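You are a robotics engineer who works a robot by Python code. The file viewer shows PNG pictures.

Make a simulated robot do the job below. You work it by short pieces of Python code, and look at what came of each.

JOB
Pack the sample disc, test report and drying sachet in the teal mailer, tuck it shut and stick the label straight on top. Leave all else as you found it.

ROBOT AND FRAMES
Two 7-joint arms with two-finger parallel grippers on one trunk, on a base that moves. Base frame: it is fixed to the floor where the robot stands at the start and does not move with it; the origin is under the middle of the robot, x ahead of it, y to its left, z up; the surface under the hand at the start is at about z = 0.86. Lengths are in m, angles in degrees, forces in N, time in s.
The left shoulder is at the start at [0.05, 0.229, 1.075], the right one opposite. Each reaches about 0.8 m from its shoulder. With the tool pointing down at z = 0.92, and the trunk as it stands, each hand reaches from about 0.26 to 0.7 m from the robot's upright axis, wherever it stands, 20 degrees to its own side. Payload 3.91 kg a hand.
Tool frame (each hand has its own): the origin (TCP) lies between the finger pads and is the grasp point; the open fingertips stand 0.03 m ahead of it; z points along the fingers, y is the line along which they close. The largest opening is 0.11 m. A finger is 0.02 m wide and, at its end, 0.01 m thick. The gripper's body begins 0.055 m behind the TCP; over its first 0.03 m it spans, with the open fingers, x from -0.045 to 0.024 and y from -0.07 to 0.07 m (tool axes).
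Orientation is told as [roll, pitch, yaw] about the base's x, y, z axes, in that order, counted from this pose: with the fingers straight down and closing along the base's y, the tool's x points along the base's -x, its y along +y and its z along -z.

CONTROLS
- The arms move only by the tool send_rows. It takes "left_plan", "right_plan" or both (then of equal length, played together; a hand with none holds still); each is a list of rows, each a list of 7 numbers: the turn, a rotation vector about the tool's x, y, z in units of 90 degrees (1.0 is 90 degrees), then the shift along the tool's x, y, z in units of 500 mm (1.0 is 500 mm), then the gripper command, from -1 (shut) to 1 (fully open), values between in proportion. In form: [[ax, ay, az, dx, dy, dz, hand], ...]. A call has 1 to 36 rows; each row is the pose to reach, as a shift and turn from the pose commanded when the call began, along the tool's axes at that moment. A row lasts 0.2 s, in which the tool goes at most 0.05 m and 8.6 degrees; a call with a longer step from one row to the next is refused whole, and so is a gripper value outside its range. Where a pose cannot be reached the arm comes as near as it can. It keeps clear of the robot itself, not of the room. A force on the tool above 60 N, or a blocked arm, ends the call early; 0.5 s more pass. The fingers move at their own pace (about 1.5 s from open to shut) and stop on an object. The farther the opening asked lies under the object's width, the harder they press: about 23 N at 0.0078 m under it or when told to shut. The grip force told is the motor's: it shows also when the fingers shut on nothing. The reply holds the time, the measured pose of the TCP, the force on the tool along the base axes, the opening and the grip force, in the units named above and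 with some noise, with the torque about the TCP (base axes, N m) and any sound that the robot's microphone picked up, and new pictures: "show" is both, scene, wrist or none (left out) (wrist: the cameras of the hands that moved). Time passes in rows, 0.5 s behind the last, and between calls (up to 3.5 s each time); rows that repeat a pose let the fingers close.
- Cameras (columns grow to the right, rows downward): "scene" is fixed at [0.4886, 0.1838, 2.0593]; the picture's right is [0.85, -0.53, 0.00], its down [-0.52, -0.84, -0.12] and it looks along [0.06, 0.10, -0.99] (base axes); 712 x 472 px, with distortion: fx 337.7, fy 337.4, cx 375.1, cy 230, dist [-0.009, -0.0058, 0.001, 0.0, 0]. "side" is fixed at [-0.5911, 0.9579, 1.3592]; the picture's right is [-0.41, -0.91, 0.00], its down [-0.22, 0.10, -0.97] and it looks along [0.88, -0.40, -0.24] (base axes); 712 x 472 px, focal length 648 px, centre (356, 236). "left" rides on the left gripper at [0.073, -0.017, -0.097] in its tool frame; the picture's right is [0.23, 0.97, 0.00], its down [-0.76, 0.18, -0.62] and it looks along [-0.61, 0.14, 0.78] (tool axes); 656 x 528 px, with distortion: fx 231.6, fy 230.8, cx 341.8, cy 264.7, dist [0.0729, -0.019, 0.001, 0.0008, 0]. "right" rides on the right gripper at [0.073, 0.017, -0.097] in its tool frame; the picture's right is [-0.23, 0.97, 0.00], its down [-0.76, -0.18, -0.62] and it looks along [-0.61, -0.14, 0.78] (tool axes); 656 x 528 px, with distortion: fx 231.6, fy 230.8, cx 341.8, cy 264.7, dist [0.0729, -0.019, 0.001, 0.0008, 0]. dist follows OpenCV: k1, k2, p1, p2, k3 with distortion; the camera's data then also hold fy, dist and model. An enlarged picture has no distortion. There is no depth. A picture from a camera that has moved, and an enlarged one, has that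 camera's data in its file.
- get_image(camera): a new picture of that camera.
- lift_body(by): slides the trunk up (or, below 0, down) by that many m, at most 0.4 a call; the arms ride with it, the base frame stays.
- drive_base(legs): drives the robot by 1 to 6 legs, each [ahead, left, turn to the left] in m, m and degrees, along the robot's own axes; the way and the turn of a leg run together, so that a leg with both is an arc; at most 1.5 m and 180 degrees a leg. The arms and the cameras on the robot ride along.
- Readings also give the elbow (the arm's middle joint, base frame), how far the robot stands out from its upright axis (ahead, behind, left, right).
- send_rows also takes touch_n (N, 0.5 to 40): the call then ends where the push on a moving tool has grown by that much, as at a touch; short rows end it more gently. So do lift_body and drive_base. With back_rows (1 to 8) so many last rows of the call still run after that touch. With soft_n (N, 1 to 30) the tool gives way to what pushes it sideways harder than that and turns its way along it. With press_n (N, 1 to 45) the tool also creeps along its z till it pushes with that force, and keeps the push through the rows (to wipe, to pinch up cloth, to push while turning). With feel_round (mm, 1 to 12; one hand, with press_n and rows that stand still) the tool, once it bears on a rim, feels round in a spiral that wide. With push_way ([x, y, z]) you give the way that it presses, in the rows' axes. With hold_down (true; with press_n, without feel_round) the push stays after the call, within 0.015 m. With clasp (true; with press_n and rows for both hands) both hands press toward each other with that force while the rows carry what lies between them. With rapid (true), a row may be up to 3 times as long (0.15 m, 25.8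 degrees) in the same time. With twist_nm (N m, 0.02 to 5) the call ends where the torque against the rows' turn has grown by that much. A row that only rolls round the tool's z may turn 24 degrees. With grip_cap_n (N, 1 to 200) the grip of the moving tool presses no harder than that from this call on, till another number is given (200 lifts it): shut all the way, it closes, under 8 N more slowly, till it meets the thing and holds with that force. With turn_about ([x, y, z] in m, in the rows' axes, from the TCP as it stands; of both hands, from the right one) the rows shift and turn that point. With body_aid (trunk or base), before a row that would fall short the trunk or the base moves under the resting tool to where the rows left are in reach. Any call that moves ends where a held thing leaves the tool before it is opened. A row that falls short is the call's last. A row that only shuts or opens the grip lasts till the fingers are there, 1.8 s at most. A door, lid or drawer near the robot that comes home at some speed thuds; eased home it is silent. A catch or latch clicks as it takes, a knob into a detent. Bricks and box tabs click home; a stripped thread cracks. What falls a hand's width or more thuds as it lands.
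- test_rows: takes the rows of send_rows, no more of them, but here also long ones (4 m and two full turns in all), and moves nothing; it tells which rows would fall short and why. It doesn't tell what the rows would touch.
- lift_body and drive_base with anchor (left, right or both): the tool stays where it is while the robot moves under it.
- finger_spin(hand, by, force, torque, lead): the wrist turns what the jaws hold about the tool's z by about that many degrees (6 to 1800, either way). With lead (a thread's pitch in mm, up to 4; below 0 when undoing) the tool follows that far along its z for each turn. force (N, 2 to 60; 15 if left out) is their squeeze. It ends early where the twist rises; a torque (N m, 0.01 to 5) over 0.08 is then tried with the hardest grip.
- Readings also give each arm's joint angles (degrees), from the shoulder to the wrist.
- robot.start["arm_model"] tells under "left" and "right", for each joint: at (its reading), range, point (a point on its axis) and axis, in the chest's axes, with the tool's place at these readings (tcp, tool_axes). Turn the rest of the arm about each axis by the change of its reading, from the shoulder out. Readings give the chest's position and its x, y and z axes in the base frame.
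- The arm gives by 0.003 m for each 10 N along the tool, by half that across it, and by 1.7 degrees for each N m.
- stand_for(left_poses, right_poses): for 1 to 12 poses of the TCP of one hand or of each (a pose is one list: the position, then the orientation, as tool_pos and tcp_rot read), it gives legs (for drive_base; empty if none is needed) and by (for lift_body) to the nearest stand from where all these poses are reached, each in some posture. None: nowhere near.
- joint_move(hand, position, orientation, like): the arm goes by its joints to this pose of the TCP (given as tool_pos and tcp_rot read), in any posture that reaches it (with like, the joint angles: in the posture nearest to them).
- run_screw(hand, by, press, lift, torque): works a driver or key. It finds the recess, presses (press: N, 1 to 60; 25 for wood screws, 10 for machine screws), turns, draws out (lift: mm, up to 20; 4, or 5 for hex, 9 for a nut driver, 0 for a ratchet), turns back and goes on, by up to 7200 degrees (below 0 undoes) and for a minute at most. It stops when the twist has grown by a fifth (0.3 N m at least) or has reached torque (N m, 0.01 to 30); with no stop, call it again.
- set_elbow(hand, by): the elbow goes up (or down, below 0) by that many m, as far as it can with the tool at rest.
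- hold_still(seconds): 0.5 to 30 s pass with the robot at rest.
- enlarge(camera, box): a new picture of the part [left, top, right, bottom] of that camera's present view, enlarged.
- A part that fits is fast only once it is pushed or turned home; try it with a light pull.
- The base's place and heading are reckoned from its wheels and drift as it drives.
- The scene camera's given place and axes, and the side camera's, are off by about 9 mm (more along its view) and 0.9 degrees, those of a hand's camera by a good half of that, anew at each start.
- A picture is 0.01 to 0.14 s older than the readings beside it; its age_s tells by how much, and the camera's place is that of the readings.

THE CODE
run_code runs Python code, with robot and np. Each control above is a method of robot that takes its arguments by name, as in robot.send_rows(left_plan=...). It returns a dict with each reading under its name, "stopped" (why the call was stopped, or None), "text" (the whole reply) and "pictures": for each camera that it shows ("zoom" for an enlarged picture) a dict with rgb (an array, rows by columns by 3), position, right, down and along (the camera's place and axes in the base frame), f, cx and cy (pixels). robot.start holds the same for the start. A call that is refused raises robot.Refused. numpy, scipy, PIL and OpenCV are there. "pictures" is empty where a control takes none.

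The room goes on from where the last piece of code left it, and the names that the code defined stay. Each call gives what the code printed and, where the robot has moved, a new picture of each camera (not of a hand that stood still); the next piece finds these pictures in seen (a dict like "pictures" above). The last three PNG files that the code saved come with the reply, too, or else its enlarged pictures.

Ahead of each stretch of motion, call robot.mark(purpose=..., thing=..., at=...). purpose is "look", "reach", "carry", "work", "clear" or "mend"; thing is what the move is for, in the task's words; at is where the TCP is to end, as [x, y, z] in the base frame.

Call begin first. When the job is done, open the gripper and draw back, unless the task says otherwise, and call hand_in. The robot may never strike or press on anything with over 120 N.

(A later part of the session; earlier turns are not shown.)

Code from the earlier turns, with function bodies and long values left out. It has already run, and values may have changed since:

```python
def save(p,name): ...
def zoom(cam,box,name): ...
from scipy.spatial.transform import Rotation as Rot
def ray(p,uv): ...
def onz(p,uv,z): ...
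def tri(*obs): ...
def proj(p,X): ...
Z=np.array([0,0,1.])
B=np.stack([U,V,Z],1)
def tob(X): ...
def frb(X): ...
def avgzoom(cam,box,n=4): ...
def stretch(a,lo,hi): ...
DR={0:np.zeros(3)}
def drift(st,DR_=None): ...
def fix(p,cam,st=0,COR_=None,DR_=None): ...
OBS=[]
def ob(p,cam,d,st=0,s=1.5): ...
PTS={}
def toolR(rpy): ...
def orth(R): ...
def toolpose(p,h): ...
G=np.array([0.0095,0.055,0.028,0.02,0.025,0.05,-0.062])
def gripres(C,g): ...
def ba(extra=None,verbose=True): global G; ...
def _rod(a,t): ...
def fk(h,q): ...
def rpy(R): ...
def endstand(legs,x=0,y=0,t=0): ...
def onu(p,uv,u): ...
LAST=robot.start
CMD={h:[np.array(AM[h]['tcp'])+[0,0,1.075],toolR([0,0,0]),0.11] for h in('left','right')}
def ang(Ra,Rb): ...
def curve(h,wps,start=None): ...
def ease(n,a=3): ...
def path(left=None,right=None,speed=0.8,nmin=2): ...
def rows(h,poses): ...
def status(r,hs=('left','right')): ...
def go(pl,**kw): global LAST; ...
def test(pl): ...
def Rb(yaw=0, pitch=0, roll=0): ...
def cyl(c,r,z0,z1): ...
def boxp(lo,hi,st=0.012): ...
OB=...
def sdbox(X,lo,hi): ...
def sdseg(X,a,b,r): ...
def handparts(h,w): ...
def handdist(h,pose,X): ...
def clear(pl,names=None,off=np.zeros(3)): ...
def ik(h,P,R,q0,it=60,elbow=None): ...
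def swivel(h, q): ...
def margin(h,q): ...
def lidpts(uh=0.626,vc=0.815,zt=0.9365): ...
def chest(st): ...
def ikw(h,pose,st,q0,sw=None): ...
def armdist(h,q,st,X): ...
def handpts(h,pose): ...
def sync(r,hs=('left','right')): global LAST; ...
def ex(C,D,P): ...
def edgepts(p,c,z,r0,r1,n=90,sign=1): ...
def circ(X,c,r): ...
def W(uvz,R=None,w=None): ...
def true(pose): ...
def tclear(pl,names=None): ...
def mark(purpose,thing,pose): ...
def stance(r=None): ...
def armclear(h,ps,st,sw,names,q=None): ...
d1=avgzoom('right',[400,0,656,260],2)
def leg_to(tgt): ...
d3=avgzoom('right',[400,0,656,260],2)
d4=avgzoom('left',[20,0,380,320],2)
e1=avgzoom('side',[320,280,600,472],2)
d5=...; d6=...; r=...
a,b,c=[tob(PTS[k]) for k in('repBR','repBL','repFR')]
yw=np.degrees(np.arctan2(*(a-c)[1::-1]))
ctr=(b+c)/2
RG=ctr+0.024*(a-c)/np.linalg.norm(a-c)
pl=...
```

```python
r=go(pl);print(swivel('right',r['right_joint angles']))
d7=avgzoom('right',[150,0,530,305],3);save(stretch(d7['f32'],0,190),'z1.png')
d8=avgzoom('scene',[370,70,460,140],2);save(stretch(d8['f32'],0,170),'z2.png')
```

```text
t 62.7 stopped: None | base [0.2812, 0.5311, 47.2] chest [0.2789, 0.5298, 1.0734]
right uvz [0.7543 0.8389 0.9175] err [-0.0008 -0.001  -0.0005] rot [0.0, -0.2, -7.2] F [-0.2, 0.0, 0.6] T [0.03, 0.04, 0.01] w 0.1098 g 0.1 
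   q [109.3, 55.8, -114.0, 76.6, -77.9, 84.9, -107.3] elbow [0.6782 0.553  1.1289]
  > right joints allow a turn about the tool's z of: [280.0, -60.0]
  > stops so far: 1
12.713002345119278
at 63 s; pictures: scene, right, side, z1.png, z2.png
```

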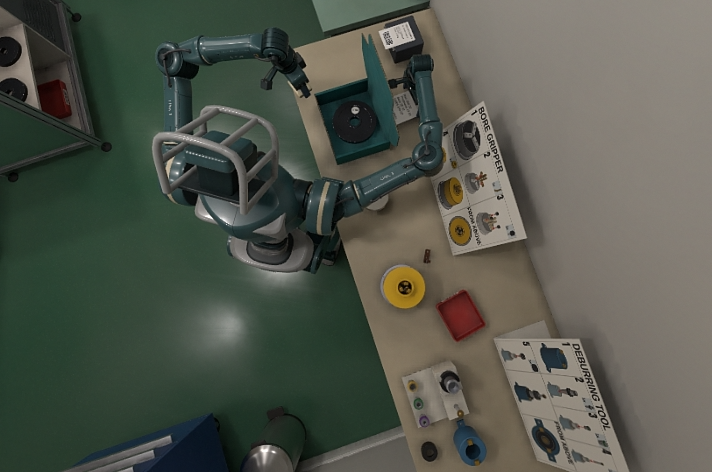

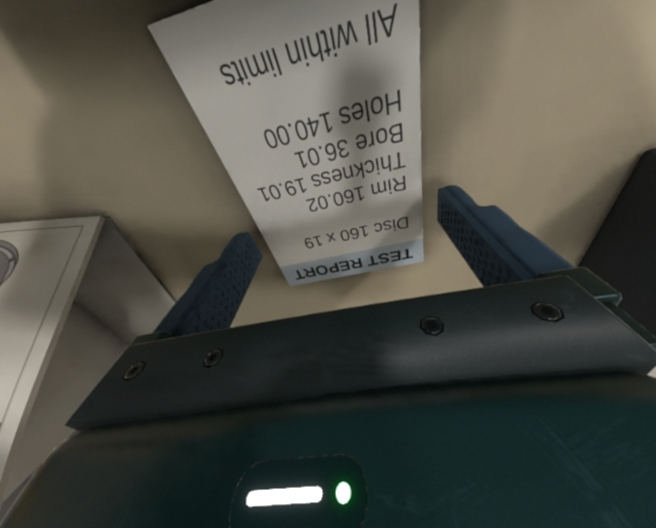

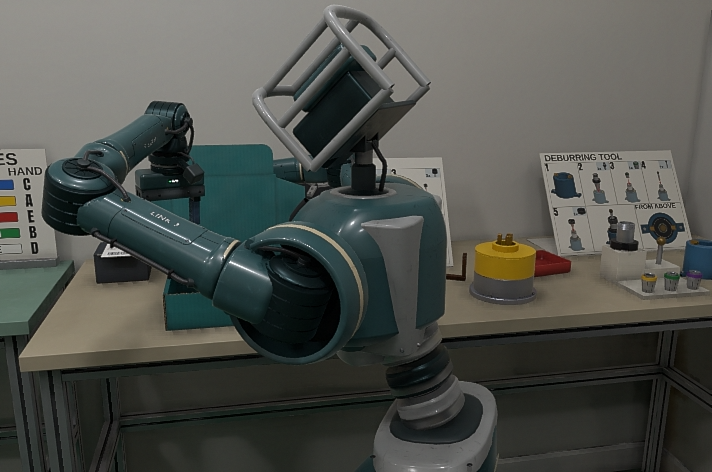

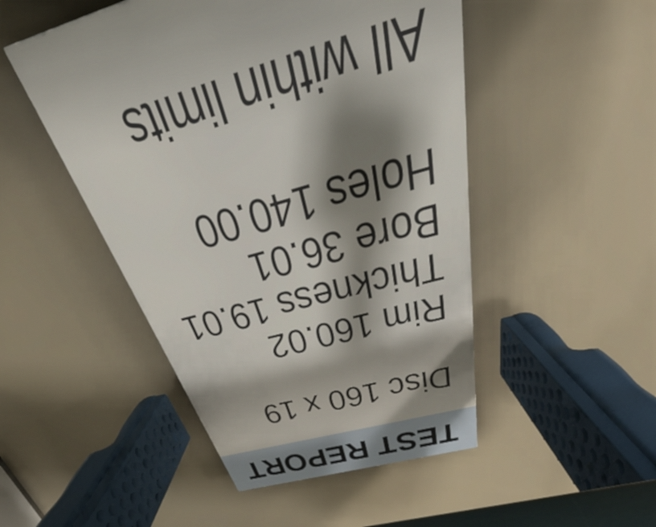

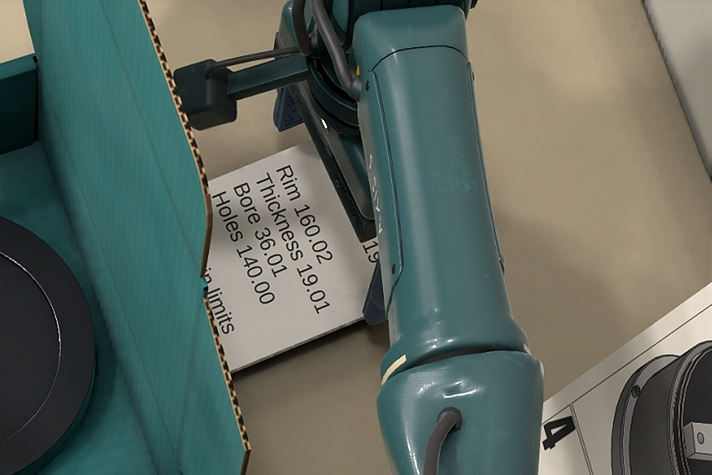

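```python
A=fix(d7,'right',0);Pt,Rt=toolpose(d7,'right')
for z in(0.872,0.875,0.878):
    T={k:(onz(A,uv,z)-Pt)@Rt for k,uv in dict(BR=(239,491),BL=(477,447),FR=(4,48),L0=(462,0)).items()}
    yr=np.interp(0,[T['BR'][0],T['FR'][0]],[T['BR'][1],T['FR'][1]]);yl=np.interp(0,[T['BL'][0],T['L0'][0]],[T['BL'][1],T['L0'][1]])
    print(z,'len',np.linalg.norm(T['BR']-T['FR']).round(4),'y',round(yr,4),round(yl,4),'w',round(yl-yr,4),'mid',round((yl+yr)/2,4),'ang',np.degrees(np.arctan2(*(T['FR']-T['BR'])[1::-1])).round(1),np.degrees(np.arctan2(*(T['L0']-T['BL'])[1::-1])).round(1),'x',T['BR'][0],T['FR'][0])
for uv in[(164,394),(189,438),(501,319),(501,374)]: print((onz(A,uv,Pt[2]-G[2])-Pt)@Rt)
print(Pt-CMD['right'][0])
```

```text
0.872 len 0.1526 y -0.0569 0.0513 w 0.1083 mid -0.0028 ang -0.5 -0.3 x -0.05371984565716394 0.09883537309710055
0.875 len 0.1493 y -0.0554 0.0506 w 0.1059 mid -0.0024 ang -0.5 -0.3 x -0.05116495819240147 0.09813382046062163
0.878 len 0.146 y -0.0538 0.0498 w 0.1036 mid -0.002 ang -0.5 -0.3 x -0.04861007072763913 0.09743226782414283
[ 0.0095 -0.0558  0.0286]
[-0.0096 -0.0557  0.0286]
[0.0094 0.0553 0.0286]
[-0.0095  0.0555  0.0286]
[-0.0014 -0.0014 -0.0002]
at 63 s; pictures: none, as the robot has not moved
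```

```python
P,R,_=CMD['right']
P1=P-0.0021*R[:,1]+0.002*R[:,0];R1=R@Rot.from_euler('z',-0.4,degrees=True).as_matrix()
ps=[(P+(P1-P)*min(1,(i+1)/2)+[0,0,z-P[2]],R1,0.11) for i,z in enumerate([0.915,0.911,0.908,0.905,0.902,0.899,0.8965])]
r=go({'right':ps},touch_n=4,show='wrist');save(r['pictures']['right'],'z1.png')
if not r['stopped']: r=go({'right':[(CMD['right'][0],R1,0.085)]},grip_cap_n=14)
```

```text
t 64.6 stopped: None | base [0.2812, 0.5311, 47.2] chest [0.2788, 0.5298, 1.0734]
right uvz [0.7523 0.8374 0.896 ] err [-0.0008 -0.     -0.0005] rot [-0.1, -0.2, -6.8] F [1.1, 0.3, 0.0] T [0.0, -0.03, 0.0] w 0.1098 g 0.1 
   q [107.1, 56.4, -114.2, 77.8, -78.9, 82.4, -107.2] elbow [0.6777 0.5495 1.1213]
  > right joints allow a turn about the tool's z of: [280.0, -60.0]
  > stops so far: 1
t 65.3 stopped: None | base [0.2812, 0.5311, 47.2] chest [0.2788, 0.5298, 1.0734]
right uvz [0.7523 0.8374 0.896 ] err [-0.0008 -0.     -0.0005] rot [-0.1, -0.2, -6.8] F [-0.3, 0.0, -0.2] T [0.04, 0.01, 0.0] w 0.1044 g 12.2 
   q [107.1, 56.4, -114.2, 77.9, -78.9, 82.4, -107.2] elbow [0.6777 0.5495 1.1213]
  > right joints allow a turn about the tool's z of: [280.0, -60.0]
  > stops so far: 1
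at 65 s; pictures: scene, right, side, z1.png
```

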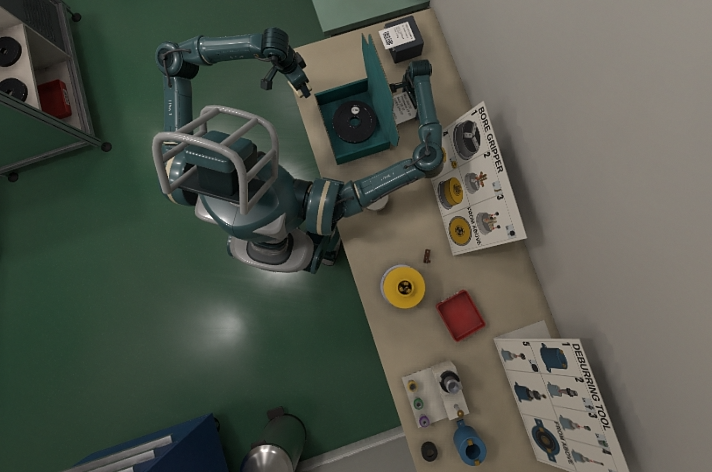

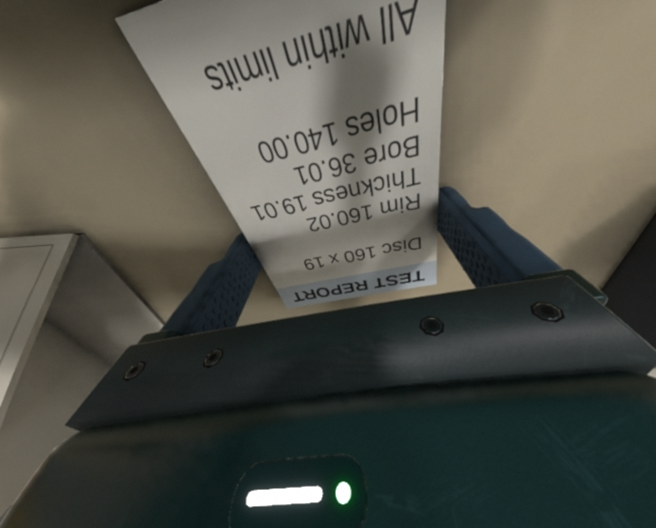

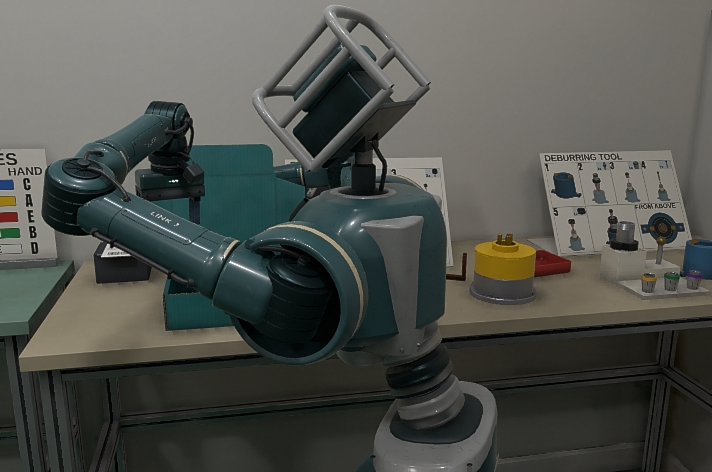

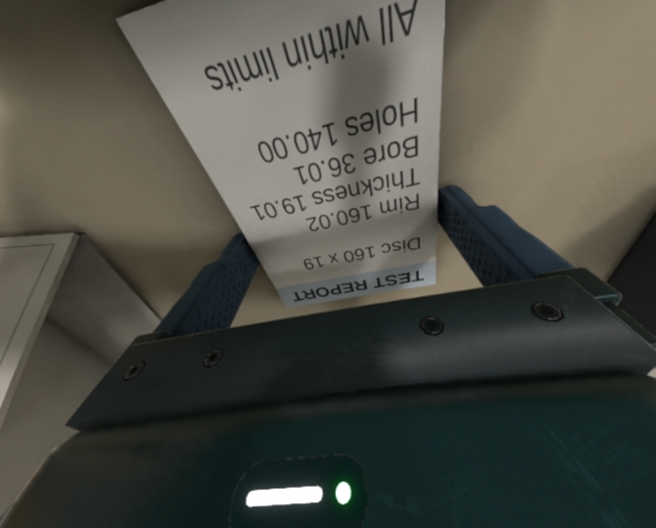

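```python
def leg_between(s,tgt):
    dth=tgt[2]-s[2];a=np.radians(s[2]+dth/2);D=np.array([tgt[0]-s[0],tgt[1]-s[1]]);k=1/np.sinc(np.radians(dth/2)/np.pi)
    return [float(k*(np.cos(a)*D[0]+np.sin(a)*D[1])),float(k*(-np.sin(a)*D[0]+np.cos(a)*D[1])),float(dth)]
def along(s,lg,t):
    d=lg[2]*t;a=np.radians(s[2]+d/2);k=np.sinc(np.radians(d/2)/np.pi)*t
    return (s[0]+k*(np.cos(a)*lg[0]-np.sin(a)*lg[1]),s[1]+k*(np.sin(a)*lg[0]+np.cos(a)*lg[1]),s[2]+d,s[3])
def ride(pose,s0,s1):
    c0,R0=chest(s0);c1,R1=chest(s1);return (c1+R1@R0.T@(pose[0]-c0),R1@R0.T@pose[1],pose[2])
def repdist(p,X): return sdbox((X-p[0])@p[1],[-0.053,-0.053,0.019],[0.097,0.053,0.024]).min()
s0=stance();S3=(0.04,0.815,1)
for start in([0.757,0.81,1.07],[0.757,0.76,1.08],[0.757,0.73,1.08]):
  for mids in([],[(0.10,0.58,36)],[(0.11,0.585,42)],[(0.115,0.6,36)]):
    p0=(frb(start),Rb(4),0.105);sts=[];s=s0
    for tg in mids+[S3]:
        lg=leg_between(s,tg);sts+=[along(s,lg,t) for t in np.linspace(0,1,12)];s=sts[-1]
    ps=[ride(p0,s0,s) for s in sts]
    q,e=ikw('right',p0,s0,LAST['right_joint angles'],0)
    print(start,mids,'marg',round(margin('right',q)),{n:(round(1000*min(handdist('right',p,frb(OB[n]))[0] for p in ps)),round(1000*min(repdist(p,frb(OB[n])) for p in ps)),min(armdist('right',q,s,frb(OB[n]))[0] for s in sts)) for n in('lid','poster')},tob(ps[-1][0]).round(2),rpy(ps[-1][1]).round())
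```

```text
[0.757, 0.81, 1.07] [] marg 8 {'lid': (15, 2, 62), 'poster': (71, 38, 138)} [0.55 0.41 1.07] [  0.   0. -68.]
[0.757, 0.81, 1.07] [(0.1, 0.58, 36)] marg 8 {'lid': (25, 32, 62), 'poster': (43, 14, 136)} [0.55 0.41 1.07] [  0.   0. -68.]
[0.757, 0.81, 1.07] [(0.11, 0.585, 42)] marg 8 {'lid': (25, 27, 62), 'poster': (47, 16, 138)} [0.55 0.41 1.07] [  0.   0. -68.]
[0.757, 0.81, 1.07] [(0.115, 0.6, 36)] marg 8 {'lid': (25, 32, 62), 'poster': (34, 4, 131)} [0.55 0.41 1.07] [  0.   0. -68.]
[0.757, 0.76, 1.08] [] marg 7 {'lid': (15, 0, 81), 'poster': (71, 38, 139)} [0.51 0.39 1.08] [  0.   0. -68.]
[0.757, 0.76, 1.08] [(0.1, 0.58, 36)] marg 7 {'lid': (25, 32, 81), 'poster': (59, 27, 139)} [0.51 0.39 1.08] [  0.   0. -68.]
[0.757, 0.76, 1.08] [(0.11, 0.585, 42)] marg 7 {'lid': (25, 32, 81), 'poster': (61, 29, 139)} [0.51 0.39 1.08] [  0.   0. -68.]
[0.757, 0.76, 1.08] [(0.115, 0.6, 36)] marg 7 {'lid': (25, 32, 81), 'poster': (51, 19, 139)} [0.51 0.39 1.08] [  0.   0. -68.]
[0.757, 0.73, 1.08] [] marg 7 {'lid': (19, 0, 90), 'poster': (63, 34, 139)} [0.49 0.37 1.08] [  0.   0. -68.]
[0.757, 0.73, 1.08] [(0.1, 0.58, 36)] marg 7 {'lid': (25, 32, 90), 'poster': (63, 30, 139)} [0.49 0.37 1.08] [  0.   0. -68.]
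[0.757, 0.73, 1.08] [(0.11, 0.585, 42)] marg 7 {'lid': (25, 32, 90), 'poster': (63, 31, 139)} [0.49 0.37 1.08] [  0.   0. -68.]
[0.757, 0.73, 1.08] [(0.115, 0.6, 36)] marg 7 {'lid': (25, 32, 90), 'poster': (57, 25, 139)} [0.49 0.37 1.08] [  0.   0. -68.]
at 65 s; pictures: none, as the robot has not moved
```

```python
P,R,w=CMD['right']
mark('carry','test report',W([0.562,0.818,0.914]))
pl=path(right=[(P+[0,0,0.04],R,w),W([0.757,0.80,1.03],Rb(4.5),w),W([0.757,0.738,1.088],Rb(4),w)],speed=0.55)
tclear(pl);print([round(1000*min(repdist(true(p),frb(OB[n])) for p in pl['right'])) for n in('lid','poster')]);test(pl)
r=go(pl)
```

```text
right 12 rows; poster: 70mm tip- row11; lid: 23mm cam row0; box: 65mm cam row0
[31, 41]
every row is in reach
t 68.2 stopped: None | base [0.2812, 0.5311, 47.2] chest [0.2789, 0.5298, 1.0731]
right uvz [0.7549 0.75   1.0879] err [ 0.0002  0.0007 -0.0001] rot [0.2, -0.1, -8.8] F [-0.2, -0.4, -0.3] T [0.01, 0.0, 0.03] w 0.1044 g 12.3 
   q [129.9, 64.5, -107.8, 80.0, -76.6, 110.8, -108.7] elbow [0.6701 0.4835 1.1685]
  > right joints allow a turn about the tool's z of: [280.0, -60.0]
  > stops so far: 1
at 68 s; pictures: scene, right, side
```

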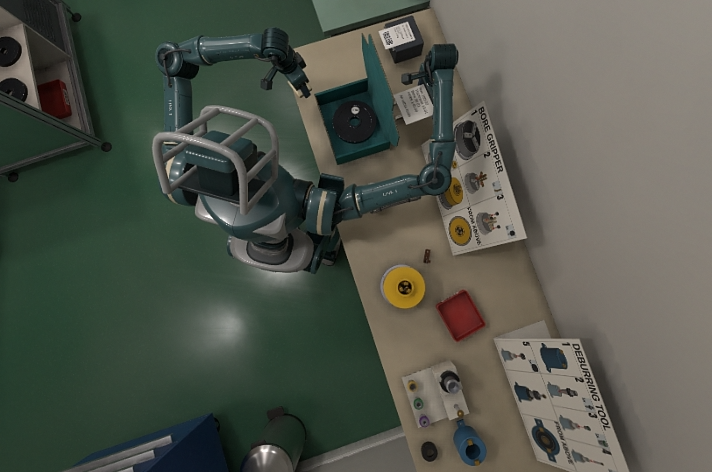

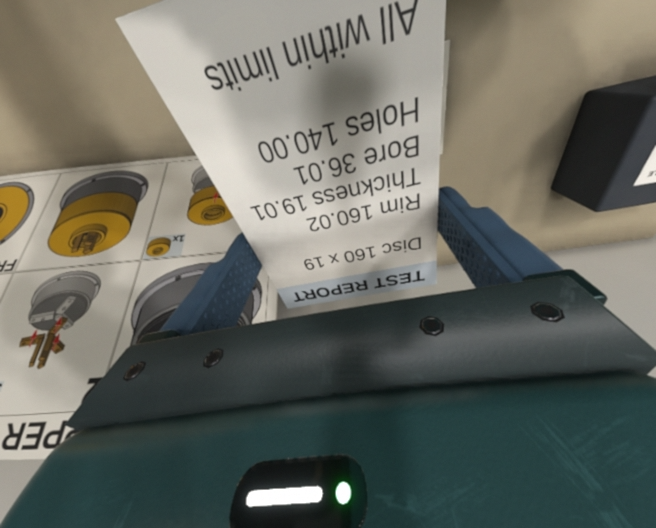

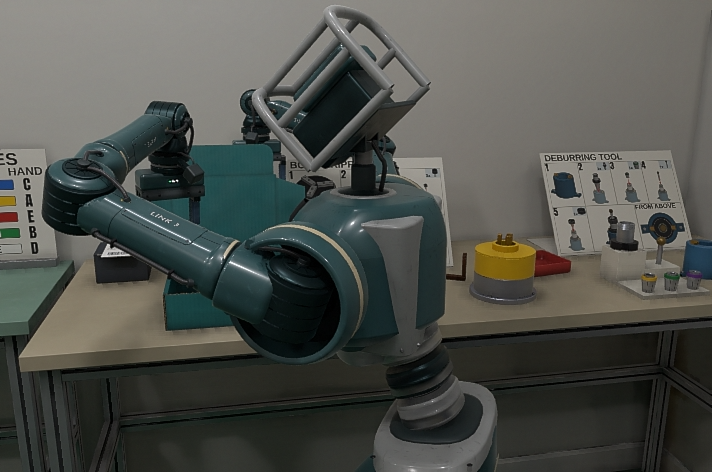

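```python
BX=dict(H=np.array([0.6235,0.816,0.935]),yaw=0.9,hw=0.1115,L=0.192)
def bax():
    a=np.radians(BX['yaw']);return np.array([np.cos(a),np.sin(a),0]),np.array([-np.sin(a),np.cos(a),0])
def lidax(th):
    bu,bv=bax();t=np.radians(th);return -np.cos(t)*bu+np.sin(t)*Z,-np.sin(t)*bu-np.cos(t)*Z,bv
def wingpose(sg,th,ph,al=40,d0=0.04,s0=0.115,back=0,w=0.0):
    es,en,bv=lidax(th);p=np.radians(ph);a=np.radians(al)
    ed=sg*bv*np.cos(p)+en*np.sin(p)
    z=-(np.cos(a)*es+np.sin(a)*ed);x=np.sin(a)*es-np.cos(a)*ed;R=B@np.stack([x,np.cross(z,x),z],1)
    tip=BX['H']+sg*BX['hw']*bv+s0*es+d0*ed
    return W(tip-(0.03+back)*z,R,w)
for u0 in(0.02,0.05):
  for zc in (1.075,):
    st=(u0,0.815,1,zc)
    for sw in(-20,10):
        q=np.array([100,40,-85,60,-80,70,-30.])
        print(u0,sw)
        for th,ph,bk in[(90,0,0.05),(90,0,0),(90,50,0),(90,98,0),(70,93,0),(50,90,0),(50,90,0.05)]:
            q,e=ikw('left',true(wingpose(1,th,ph,back=bk)),st,q,sw);print('  ',th,ph,bk,q.round(),round(e,4),round(margin('left',q)))
```

```text
0.02 -20
   90 0 0.05 [102.  26. -71.  38. -63. 101. -67.] 0.0 14
   90 0 0 [ 96.  27. -69.  47. -65.  95. -62.] 0.0 20
   90 50 0 [ 89.  42. -62.  96. -97.  78.  13.] 0.0 37
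   90 98 0 [  89.   22.  -62.   99. -129.  107.   68.] 0.0 8
   70 93 0 [  77.   30.  -63.  124. -151.  104.   73.] 0.0 11
   50 90 0 [  63.   36.  -73.  136. -187.   97.   75.] 0.0 -23
   50 90 0.05 [  64.   34.  -75.  144. -188.  108.   75.] 0.0 -24
0.02 10
   90 0 0.05 [ 113.   27. -104.   38.  -35.   94.  -73.] 0.0 21
   90 0 0 [ 110.   28. -103.   47.  -37.   86.  -70.] 0.0 29
   90 50 0 [ 119.   45. -104.   96.  -76.   56.   11.] 0.0 43
   90 98 0 [ 113.   27.  -92.   99. -108.   87.   79.] 0.0 28
   70 93 0 [ 108.   35.  -95.  124. -135.   88.   94.] 0.0 20
   50 90 0 [  97.   36. -106.  136. -173.   97.  104.] 0.0 -9
   50 90 0.05 [  98.   34. -105.  144. -171.  107.  106.] 0.0 -7
0.05 -20
   90 0 0.05 [100.  34. -70.  54. -61.  98. -59.] 0.0 17
   90 0 0 [ 94.  34. -68.  61. -64.  93. -56.] 0.0 22
   90 50 0 [ 88.  45. -60. 103. -97.  80.  17.] 0.0 35
   90 98 0 [  88.   24.  -61.  105. -127.  111.   72.] 0.0 4
   70 93 0 [  77.   30.  -63.  129. -151.  109.   75.] 0.0 6
   50 90 0 [  63.   35.  -75.  141. -189.  103.   76.] 0.0 -25
   50 90 0.05 [  64.   32.  -78.  149. -190.  115.   76.] 0.0 -26
0.05 10
   90 0 0.05 [ 116.   35. -106.   54.  -35.   88.  -68.] 0.0 27
   90 0 0 [ 112.   35. -104.   61.  -37.   81.  -66.] 0.0 34
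   90 50 0 [ 121.   48. -104.  103.  -78.   56.   16.] 0.0 41
   90 98 0 [ 114.   29.  -91.  105. -107.   90.   83.] 0.0 25
   70 93 0 [ 108.   36.  -94.  129. -134.   92.   97.] 0.0 15
   50 90 0 [  97.   35. -106.  141. -173.  103.  105.] 0.0 -9
   50 90 0.05 [  98.   31. -106.  149. -170.  115.  108.] 0.0 -6
at 68 s; pictures: none, as the robot has not moved
```

```python
for u0 in(0.0,0.02):
  for zc in (1.02,0.98):
    st=(u0,0.815,1,zc)
    for sw in(-10,15):
        q=np.array([100,40,-85,60,-80,70,-30.]);o=[]
        for th,ph,bk in[(90,0,0.05),(90,0,0),(90,50,0),(90,98,0),(70,93,0),(50,90,0),(50,90,0.05)]:
            q,e=ikw('left',true(wingpose(1,th,ph,back=bk,d0=0.042,s0=0.112)),st,q,sw);o.append((round(q[3]),round(margin('left',q)),round(e,3)))
        print(u0,zc,sw,[(a,b) if e==0 else (a,b,float(e)) for a,b,e in o],q.round())
```

```text
0.0 1.02 -10 [(1, -1, 0.024), (-3, -115), (-70, -110), (-74, -104), (-102, -104), (-117, -119), (-126, -128)] [  83.   28. -257. -126.    9.   99.   80.]
0.0 1.02 15 [(2, 0, 0.022), (-3, -49), (-70, -77), (-74, -115), (-102, -141), (-117, -177), (-126, -174)] [ 108.   28.   79. -126. -338.   93.  102.]
0.0 0.98 -10 [(0, -2, 0.035), (0, -2, 0.02), (-65, -111), (-68, -103), (-98, -102), (-116, -118), (-125, -127)] [  88.   27. -252. -125.   16.  101.   77.]
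0.0 0.98 15 [(0, -2, 0.037), (0, -2, 0.021), (-65, -74), (-68, -113), (-98, -136), (-116, -170), (-125, -166)] [ 113.   29.   84. -125. -330.   92.   97.]
0.02 1.02 -10 [(20, 8), (38, 17), (91, 40), (94, 11), (121, 13), (136, -9), (145, -7)] [  81.   34.  -76.  145. -171.  111.   82.]
0.02 1.02 15 [(20, 11), (38, 23), (91, 37), (94, 28), (121, 23), (136, 3), (145, -1)] [ 109.   34. -101.  145. -157.  104.  106.]
0.02 0.98 -10 [(2, 0, 0.022), (-10, -115), (-70, -110), (-73, -102), (-102, -104), (-120, -122), (-128, -130)] [  88.   26. -251. -128.   17.  105.   77.]
0.02 0.98 15 [(2, 0, 0.021), (-10, -47), (-70, -75), (-73, -112), (-102, -135), (-120, -169), (-128, -165)] [ 113.   29.   85. -128. -329.   96.   98.]
at 68 s; pictures: none, as the robot has not moved
```

```python
s0=stance();S3=(0.04,0.812,1);mid=(0.10,0.578,35)
l1=leg_between(s0,mid);l2=leg_between(mid,S3);print(l1,l2)
p0=true(CMD['right']);p0=(p0[0],p0[1],0.105)
sts=[along(s0,l1,t) for t in np.linspace(0,1,15)];sts+=[along(sts[-1],l2,t) for t in np.linspace(0,1,15)]
ps=[ride(p0,s0,s) for s in sts]
print({n:(round(1000*min(handdist('right',p,frb(OB[n]))[0] for p in ps)),round(1000*min(repdist(p,frb(OB[n])) for p in ps))) for n in('lid','poster','yellow')})
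r=robot.drive_base(legs=[l1,l2],anchor='left');sync(r);print(stance())
f1=avgzoom('left',[20,0,380,320],2);save(stretch(f1['f32'],0,130),'z1.png')
f2=avgzoom('scene',[300,65,450,175],2);save(stretch(f2['f32'],0,150),'z2.png')
```

```text
[-0.031904955931528575, 0.03718464219261849, -24.965921051346506] [0.01547260891292785, 0.24466226027246063, -34.0]
{'lid': (24, 32), 'poster': (66, 32), 'yellow': (111, 91)}
t 77.2 stopped: None | base [0.2258, 0.7901, -11.7] chest [0.226, 0.7876, 1.074]
left uvz [0.3828 0.9159 1.0794] err [-0.0003 -0.0004 -0.    ] rot [-0.1, -6.0, 6.0] F [0.0, -0.9, -0.9] T [0.01, -0.01, 0.02] w 0.0685 g 12.6 
   q [119.2, 32.1, -83.7, 113.3, -64.2, 100.5, -77.7] elbow [0.3139 1.1998 1.21  ]
right uvz [0.4917 0.3827 1.0888] err [0.0013 0.0001 0.0005] rot [0.3, -0.1, -67.9] F [-0.3, -0.3, -0.8] T [0.0, 0.01, -0.02] w 0.1044 g 12.8 
   q [129.8, 64.6, -107.8, 80.1, -76.6, 110.8, -108.6] elbow [0.216  0.3215 1.1653]
  > stops so far: 1
(np.float64(0.040400276639466146), np.float64(0.8163071343012394), np.float64(0.7123786528800087), np.float64(1.074))
at 77 s; pictures: scene, right, side, z1.png, z2.png
```

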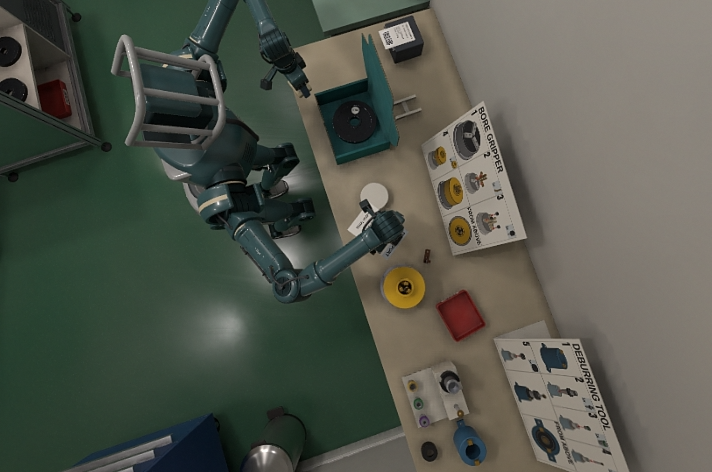

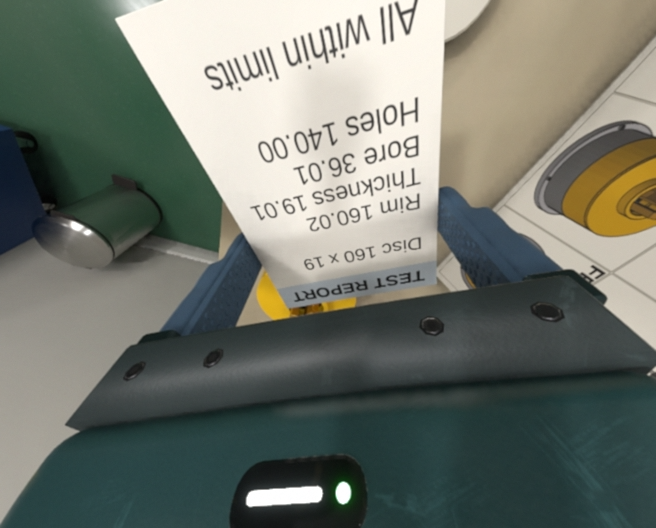

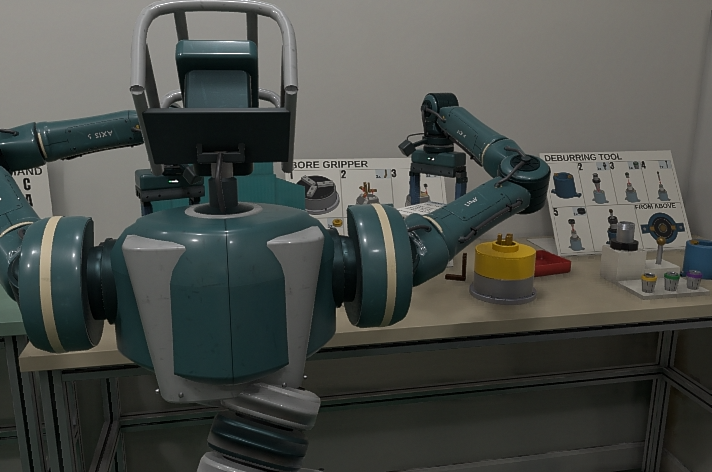

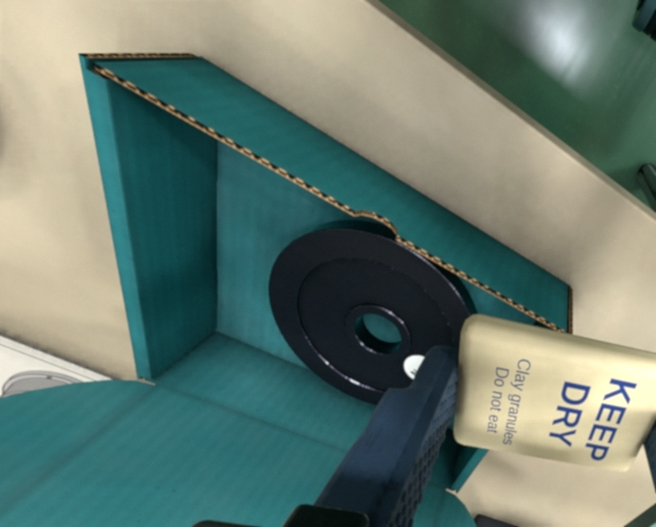

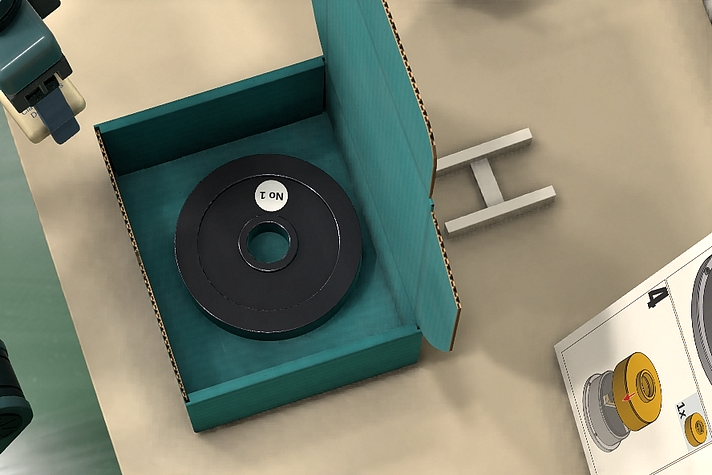

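```python
ST=4;DR[4]=DR[3].copy()
ob(f1,'left',{'FRt':(79,54),'FRb':(200,57),'BRt':(138,379),'FLb':(572,285),'BLt':(456,493),'inBR':(217,332)},st=4)
ba(ex,False);print(DR)
w=CMD['right'][2]
pl=path(right=[W([0.52,0.6,1.05],Rb(-25),w),W([0.548,0.79,1.005],Rb(-2),w),W([0.556,0.823,0.972],Rb(0.9),w)],speed=0.75)
tclear(pl);print([round(1000*min(repdist(true(p),frb(OB[n])) for p in pl['right'])) for n in('lid','box')])
XL=handpts('left',(CMD['left'][0],CMD['left'][1],0.069)); dd=[handdist('right',(p[0],p[1],0.105),XL) for p in pl['right']]; print(min(dd))
if min(dd)[0]>0.025:
    r=go(pl)
    f3=avgzoom('scene',[300,65,450,175],1);save(stretch(f3['f32'],0,150),'z2.png')
```

```text
{0: array([0., 0., 0.]), 1: array([ 0.0011, -0.0078, -0.0048]), 2: array([ 0.0011, -0.0094, -0.0095]), 3: array([ 0.0009, -0.0088, -0.0123]), 4: array([ 0.0009, -0.0079, -0.005 ])}
right 17 rows; lid: 21mm wrist row16; box: 51mm tip- row12
[15, 17]
(np.float64(0.034638203609788025), 'cam')
t 80.8 stopped: None | base [0.2258, 0.7899, -11.6] chest [0.2264, 0.7873, 1.0738]
right uvz [0.5537 0.831  0.9717] err [ 0.0005  0.0003 -0.0003] rot [0.2, -0.4, -12.4] F [0.3, -0.5, -1.0] T [-0.02, -0.01, -0.04] w 0.1044 g 12.8 
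   q [107.6, 7.1, -101.4, 68.4, -70.6, 87.9, -120.4] elbow [0.3909 0.5759 1.1635]
  > right joints allow a turn about the tool's z of: [310.0, -50.0]
  > stops so far: 1
at 81 s; pictures: scene, right, side, z2.png
```

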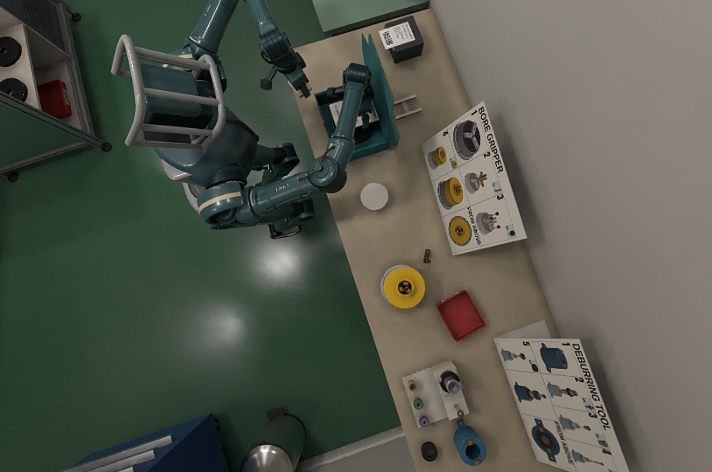

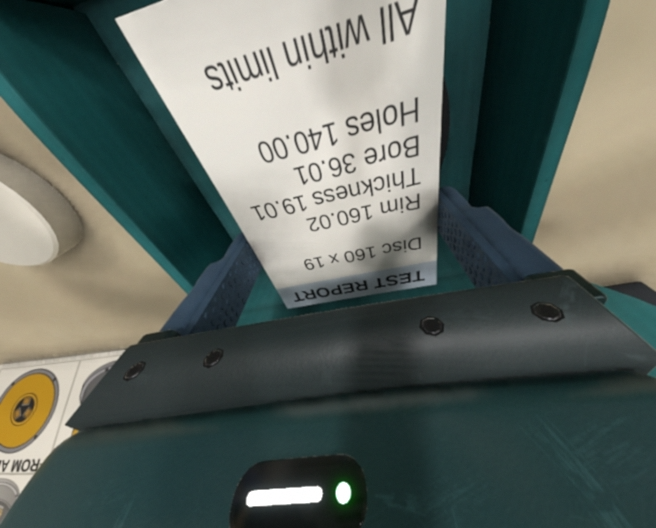

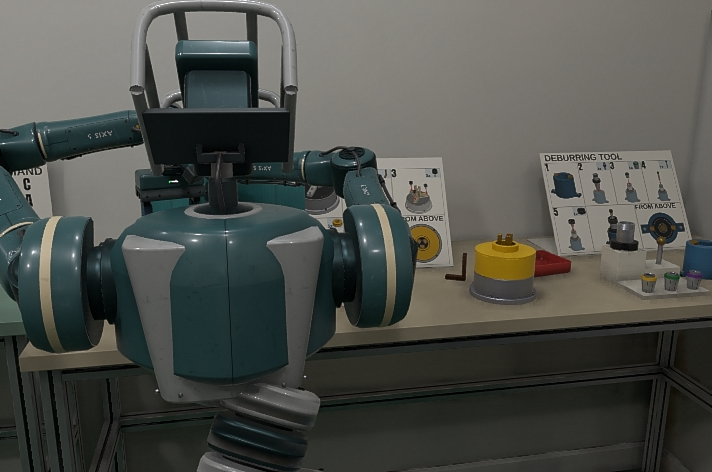

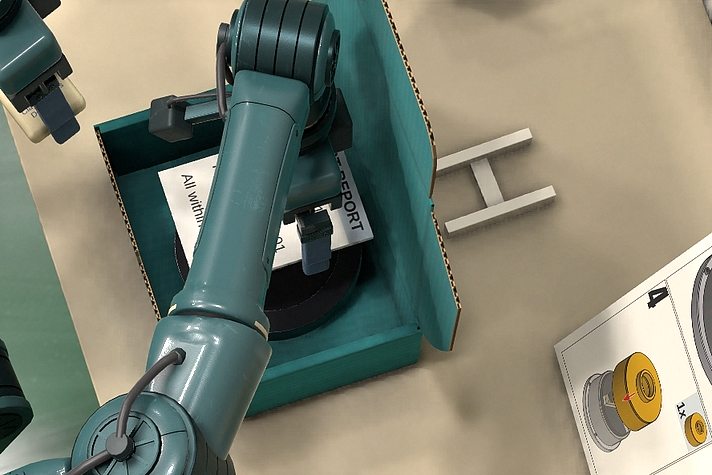

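```python
RP=np.array([0.558,0.823,0.914])
r=go(path(right=[W(RP,Rb(0.9),w)],speed=0.3))
mark('clear','test report',W([0.55,0.82,1.0]))
r=go({'right':[W(RP,Rb(0.9),0.11)]})
pre=wingpose(-1,90,0,d0=0.042,s0=0.112,back=0.065,w=0.035)
print(tob(pre[0]),rpy(pre[1]))
wl=CMD['left'][2]
pl=path(right=[W(RP+[0,0,0.04],Rb(0.9),0.11),W([0.545,0.80,1.0],Rb(-3),0.1),W([0.53,0.66,1.07],Rb(-40,-12),0.07),W([0.575,0.59,1.115],Rb(-75,-33),0.04),pre],speed=0.85)
n=len(pl['right']);lp=path(left=[W([0.47,0.87,1.03],Rb(8,4),wl),W([0.532,0.825,0.98],Rb(1,3),wl),W([0.536,0.823,0.935],Rb(1,3),wl)],speed=0.6)['left']
print(n,len(lp));pl['left']=[CMD['left']]*(n-len(lp))+lp
tclear(pl);test(pl)
print(min(handdist('right',a,handpts('left',(b[0],b[1],0.069))) for a,b in zip(pl['right'],pl['left'])))
```

```text
t 82.6 stopped: None | base [0.2258, 0.7899, -11.6] chest [0.2264, 0.7874, 1.0738]
right uvz [0.5577 0.8303 0.9126] err [ 0.0023 -0.0009 -0.0014] rot [0.2, -0.4, -12.4] F [1.0, 0.6, -1.1] T [-0.01, 0.01, -0.03] w 0.1044 g 13.0 
   q [102.2, 7.4, -103.9, 70.1, -74.5, 82.5, -119.3] elbow [0.3986 0.5767 1.1359]
  > right joints allow a turn about the tool's z of: [310.0, -50.0]
  > stops so far: 1
t 83.2 stopped: None | base [0.2258, 0.7899, -11.6] chest [0.2264, 0.7874, 1.0738]
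right uvz [0.5577 0.8304 0.9125] err [ 0.0024 -0.0009 -0.0015] rot [-0.3, -0.1, -12.4] F [-0.6, 0.3, 0.0] T [0.01, -0.03, 0.0] w 0.1098 g 0.1 
   q [102.2, 7.0, -104.0, 69.6, -74.4, 83.0, -119.4] elbow [0.3968 0.5773 1.1344]
  > right joints allow a turn about the tool's z of: [310.0, -50.0]
  > stops so far: 1
[0.6252 0.6095 1.1198] [   0.       40.     -102.2148]
21 13
right 21 rows; lid: 16mm tip+ row18; box: 32mm mid+ row0
left 21 rows; lid: 46mm bump row19; box: 64mm body row20
every row is in reach
(np.float64(0.027677441531354027), 'cam')
at 83 s; pictures: scene, right, side
```

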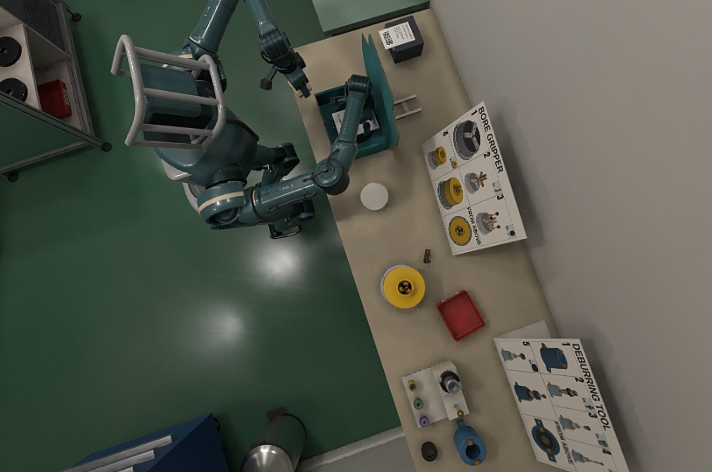

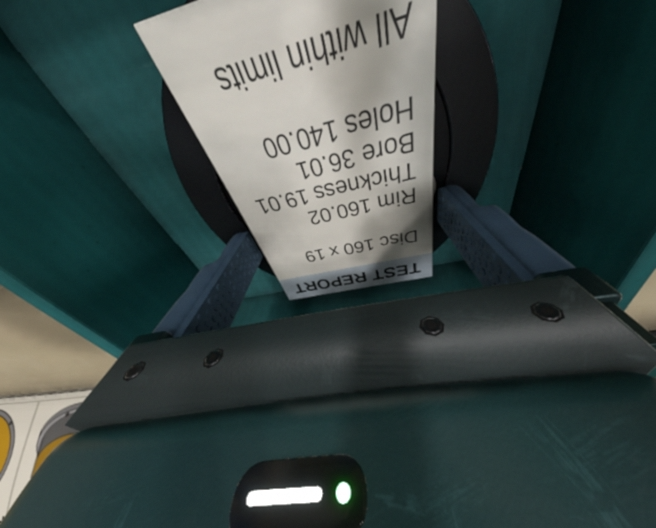

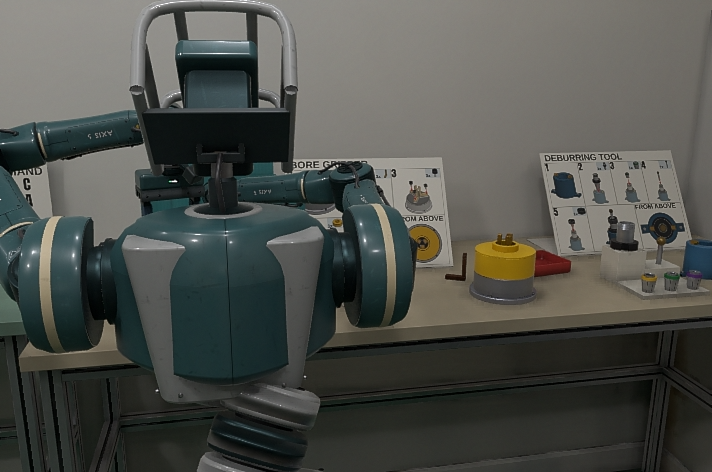

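```python
pl=path(right=[W(RP+[0,0,0.04],Rb(0.9),0.11),W([0.548,0.79,0.995],Rb(-2),0.1),W([0.53,0.655,1.065],Rb(-38,-12),0.07),W([0.575,0.59,1.115],Rb(-75,-33),0.04),pre],speed=0.85)
n=len(pl['right']);lp=path(left=[W([0.47,0.87,1.03],Rb(8,4),wl),W([0.532,0.825,0.975],Rb(1,3),wl),W([0.536,0.823,0.9175],Rb(1,3),wl)],speed=0.55)['left']
k=9;N=max(n,k+len(lp));pl['left']=[CMD['left']]*k+lp;pl['left']+=[lp[-1]]*(N-len(pl['left']));pl['right']+=[pre]*(N-n)
tclear(pl);dm=min(handdist('right',a,handpts('left',(b[0],b[1],0.069))) for a,b in zip(pl['right'],pl['left']));print(dm)
mark('carry','drying sachet',lp[-1])
r=go(pl)
g1=avgzoom('right',[150,0,530,305],2);save(stretch(g1['f32'],0,170),'z1.png')
```

```text
right 23 rows; lid: 16mm tip+ row18; box: 32mm mid+ row0
left 23 rows; lid: 46mm bump row22; box: 50mm body row22
(np.float64(0.038496234277572206), 'cam')
t 88.3 stopped: None | base [0.2258, 0.7899, -11.6] chest [0.2264, 0.7874, 1.0742]
right uvz [0.627  0.6097 1.1194] err [ 0.0018 -0.0002 -0.0004] rot [0.2, 39.9, -101.8] F [-0.2, -0.3, -0.3] T [0.02, -0.02, 0.0] w 0.0356 g 0.2 
   q [112.9, 33.7, -98.4, 45.7, -40.5, 95.0, -70.4] elbow [0.3443 0.4399 1.1774]
left uvz [0.5324 0.83   0.9171] err [-0.0009 -0.0003 -0.0004] rot [0.1, -3.0, -12.1] F [0.2, -0.2, -0.4] T [0.0, -0.04, 0.02] w 0.0685 g 12.6 
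   q [98.0, 11.5, -95.3, 80.1, -84.5, 86.7, -112.0] elbow [0.3843 1.0954 1.114 ]
  > left joints allow a turn about the tool's z of: [60.0, -290.0]
  > right joints allow a turn about the tool's z of: [250.0, -100.0]
  > stops so far: 1
at 88 s; pictures: scene, right, left, side, z1.png
```

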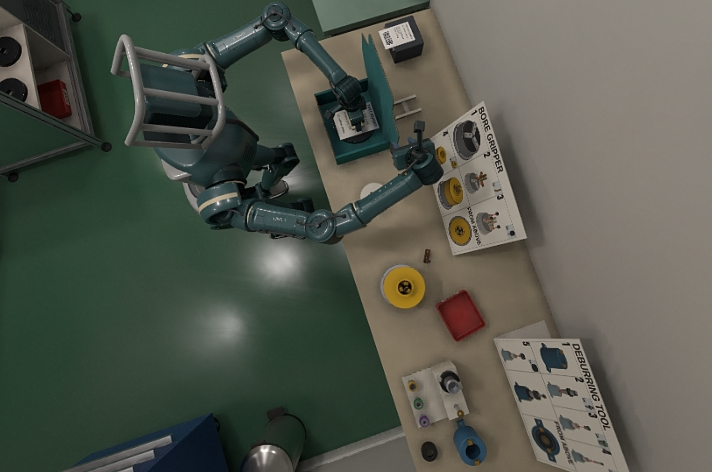

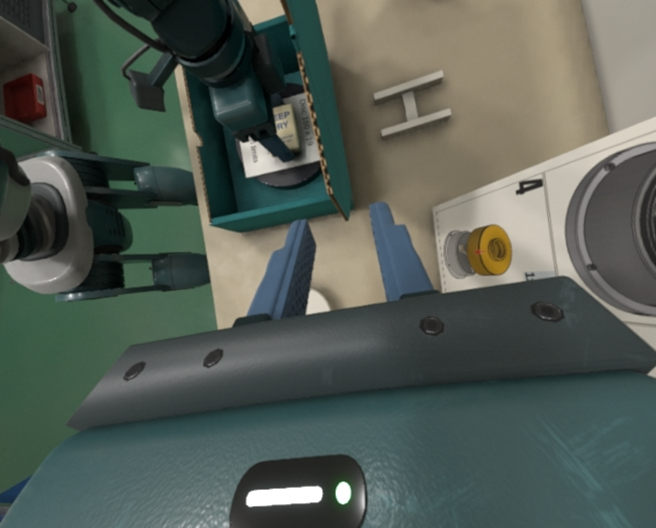

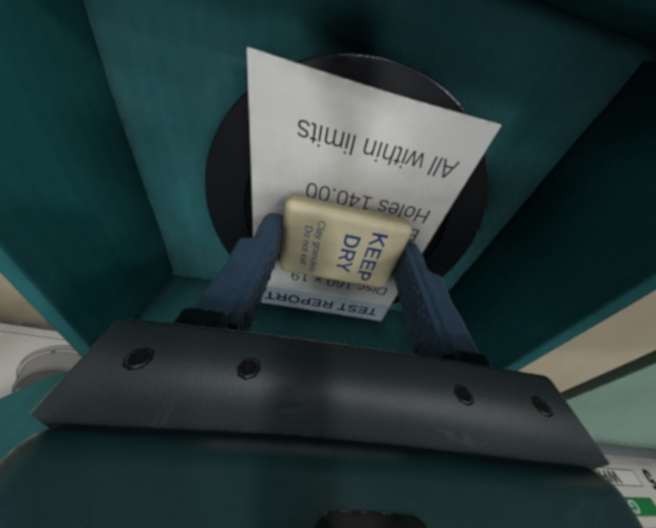

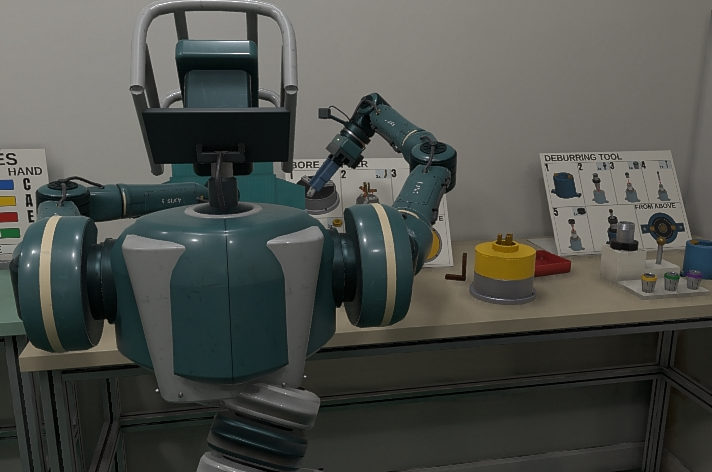

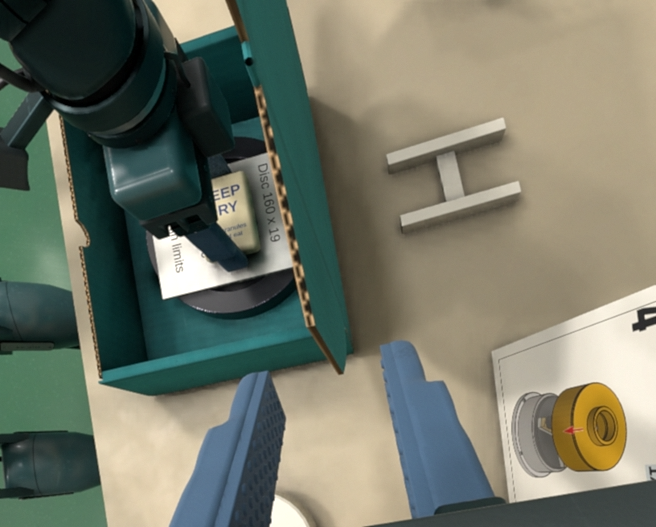

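```python
P,R,_=CMD['left']
mark('clear','drying sachet',W([0.536,0.83,1.0]))
r=go({'left':[(P,R,0.086)]})
preL=wingpose(1,90,0,d0=0.042,s0=0.112,back=0.065,w=0.035)
pl=path(left=[(P+[0,0,0.04],R,0.086),W([0.535,0.85,0.998],Rb(4,1),0.08),W([0.526,0.977,1.065],Rb(40,-12),0.06),W([0.569,1.042,1.115],Rb(77,-33),0.04),preL],speed=0.85)
tclear(pl)
mark('reach','teal mailer side flaps',wingpose(1,90,0,d0=0.042,s0=0.112))
r=go(pl)
g2=avgzoom('left',[180,0,560,305],2);save(stretch(g2['f32'],0,170),'z1.png')
g1=avgzoom('right',[150,0,450,240],2);save(stretch(g1['f32'],0,170),'z2.png')
g3=avgzoom('scene',[300,25,470,175],2);save(stretch(g3['f32'],0,150),'z3.png')
```

```text
t 88.8 stopped: None | base [0.2258, 0.7899, -11.6] chest [0.2264, 0.7874, 1.0742]
left uvz [0.5337 0.832  0.9166] err [ 0.0008  0.0014 -0.0009] rot [0.0, -3.0, -12.1] F [0.0, 0.1, -0.7] T [0.01, 0.03, 0.04] w 0.0862 g 0.0 
   q [98.0, 11.6, -95.3, 80.1, -84.5, 86.7, -112.0] elbow [0.3818 1.0957 1.114 ]
  > left joints allow a turn about the tool's z of: [60.0, -290.0]
  > stops so far: 1
left 21 rows; lid: 16mm tip- row18; box: 42mm tip+ row3
t 93.5 stopped: None | base [0.2258, 0.7899, -11.6] chest [0.2264, 0.7874, 1.0737]
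left uvz [0.6165 1.0378 1.1194] err [-0.     -0.0007 -0.0004] rot [0.0, 39.8, 77.8] F [0.3, 0.6, 0.4] T [-0.01, 0.02, 0.05] w 0.0342 g 0.0 
   q [107.1, 32.7, -83.4, 46.7, -51.6, 97.4, -65.4] elbow [0.337  1.2071 1.1552]
  > left joints allow a turn about the tool's z of: [110.0, -250.0]
  > stops so far: 1
at 93 s; pictures: scene, left, side, z1.png, z2.png, z3.png
```

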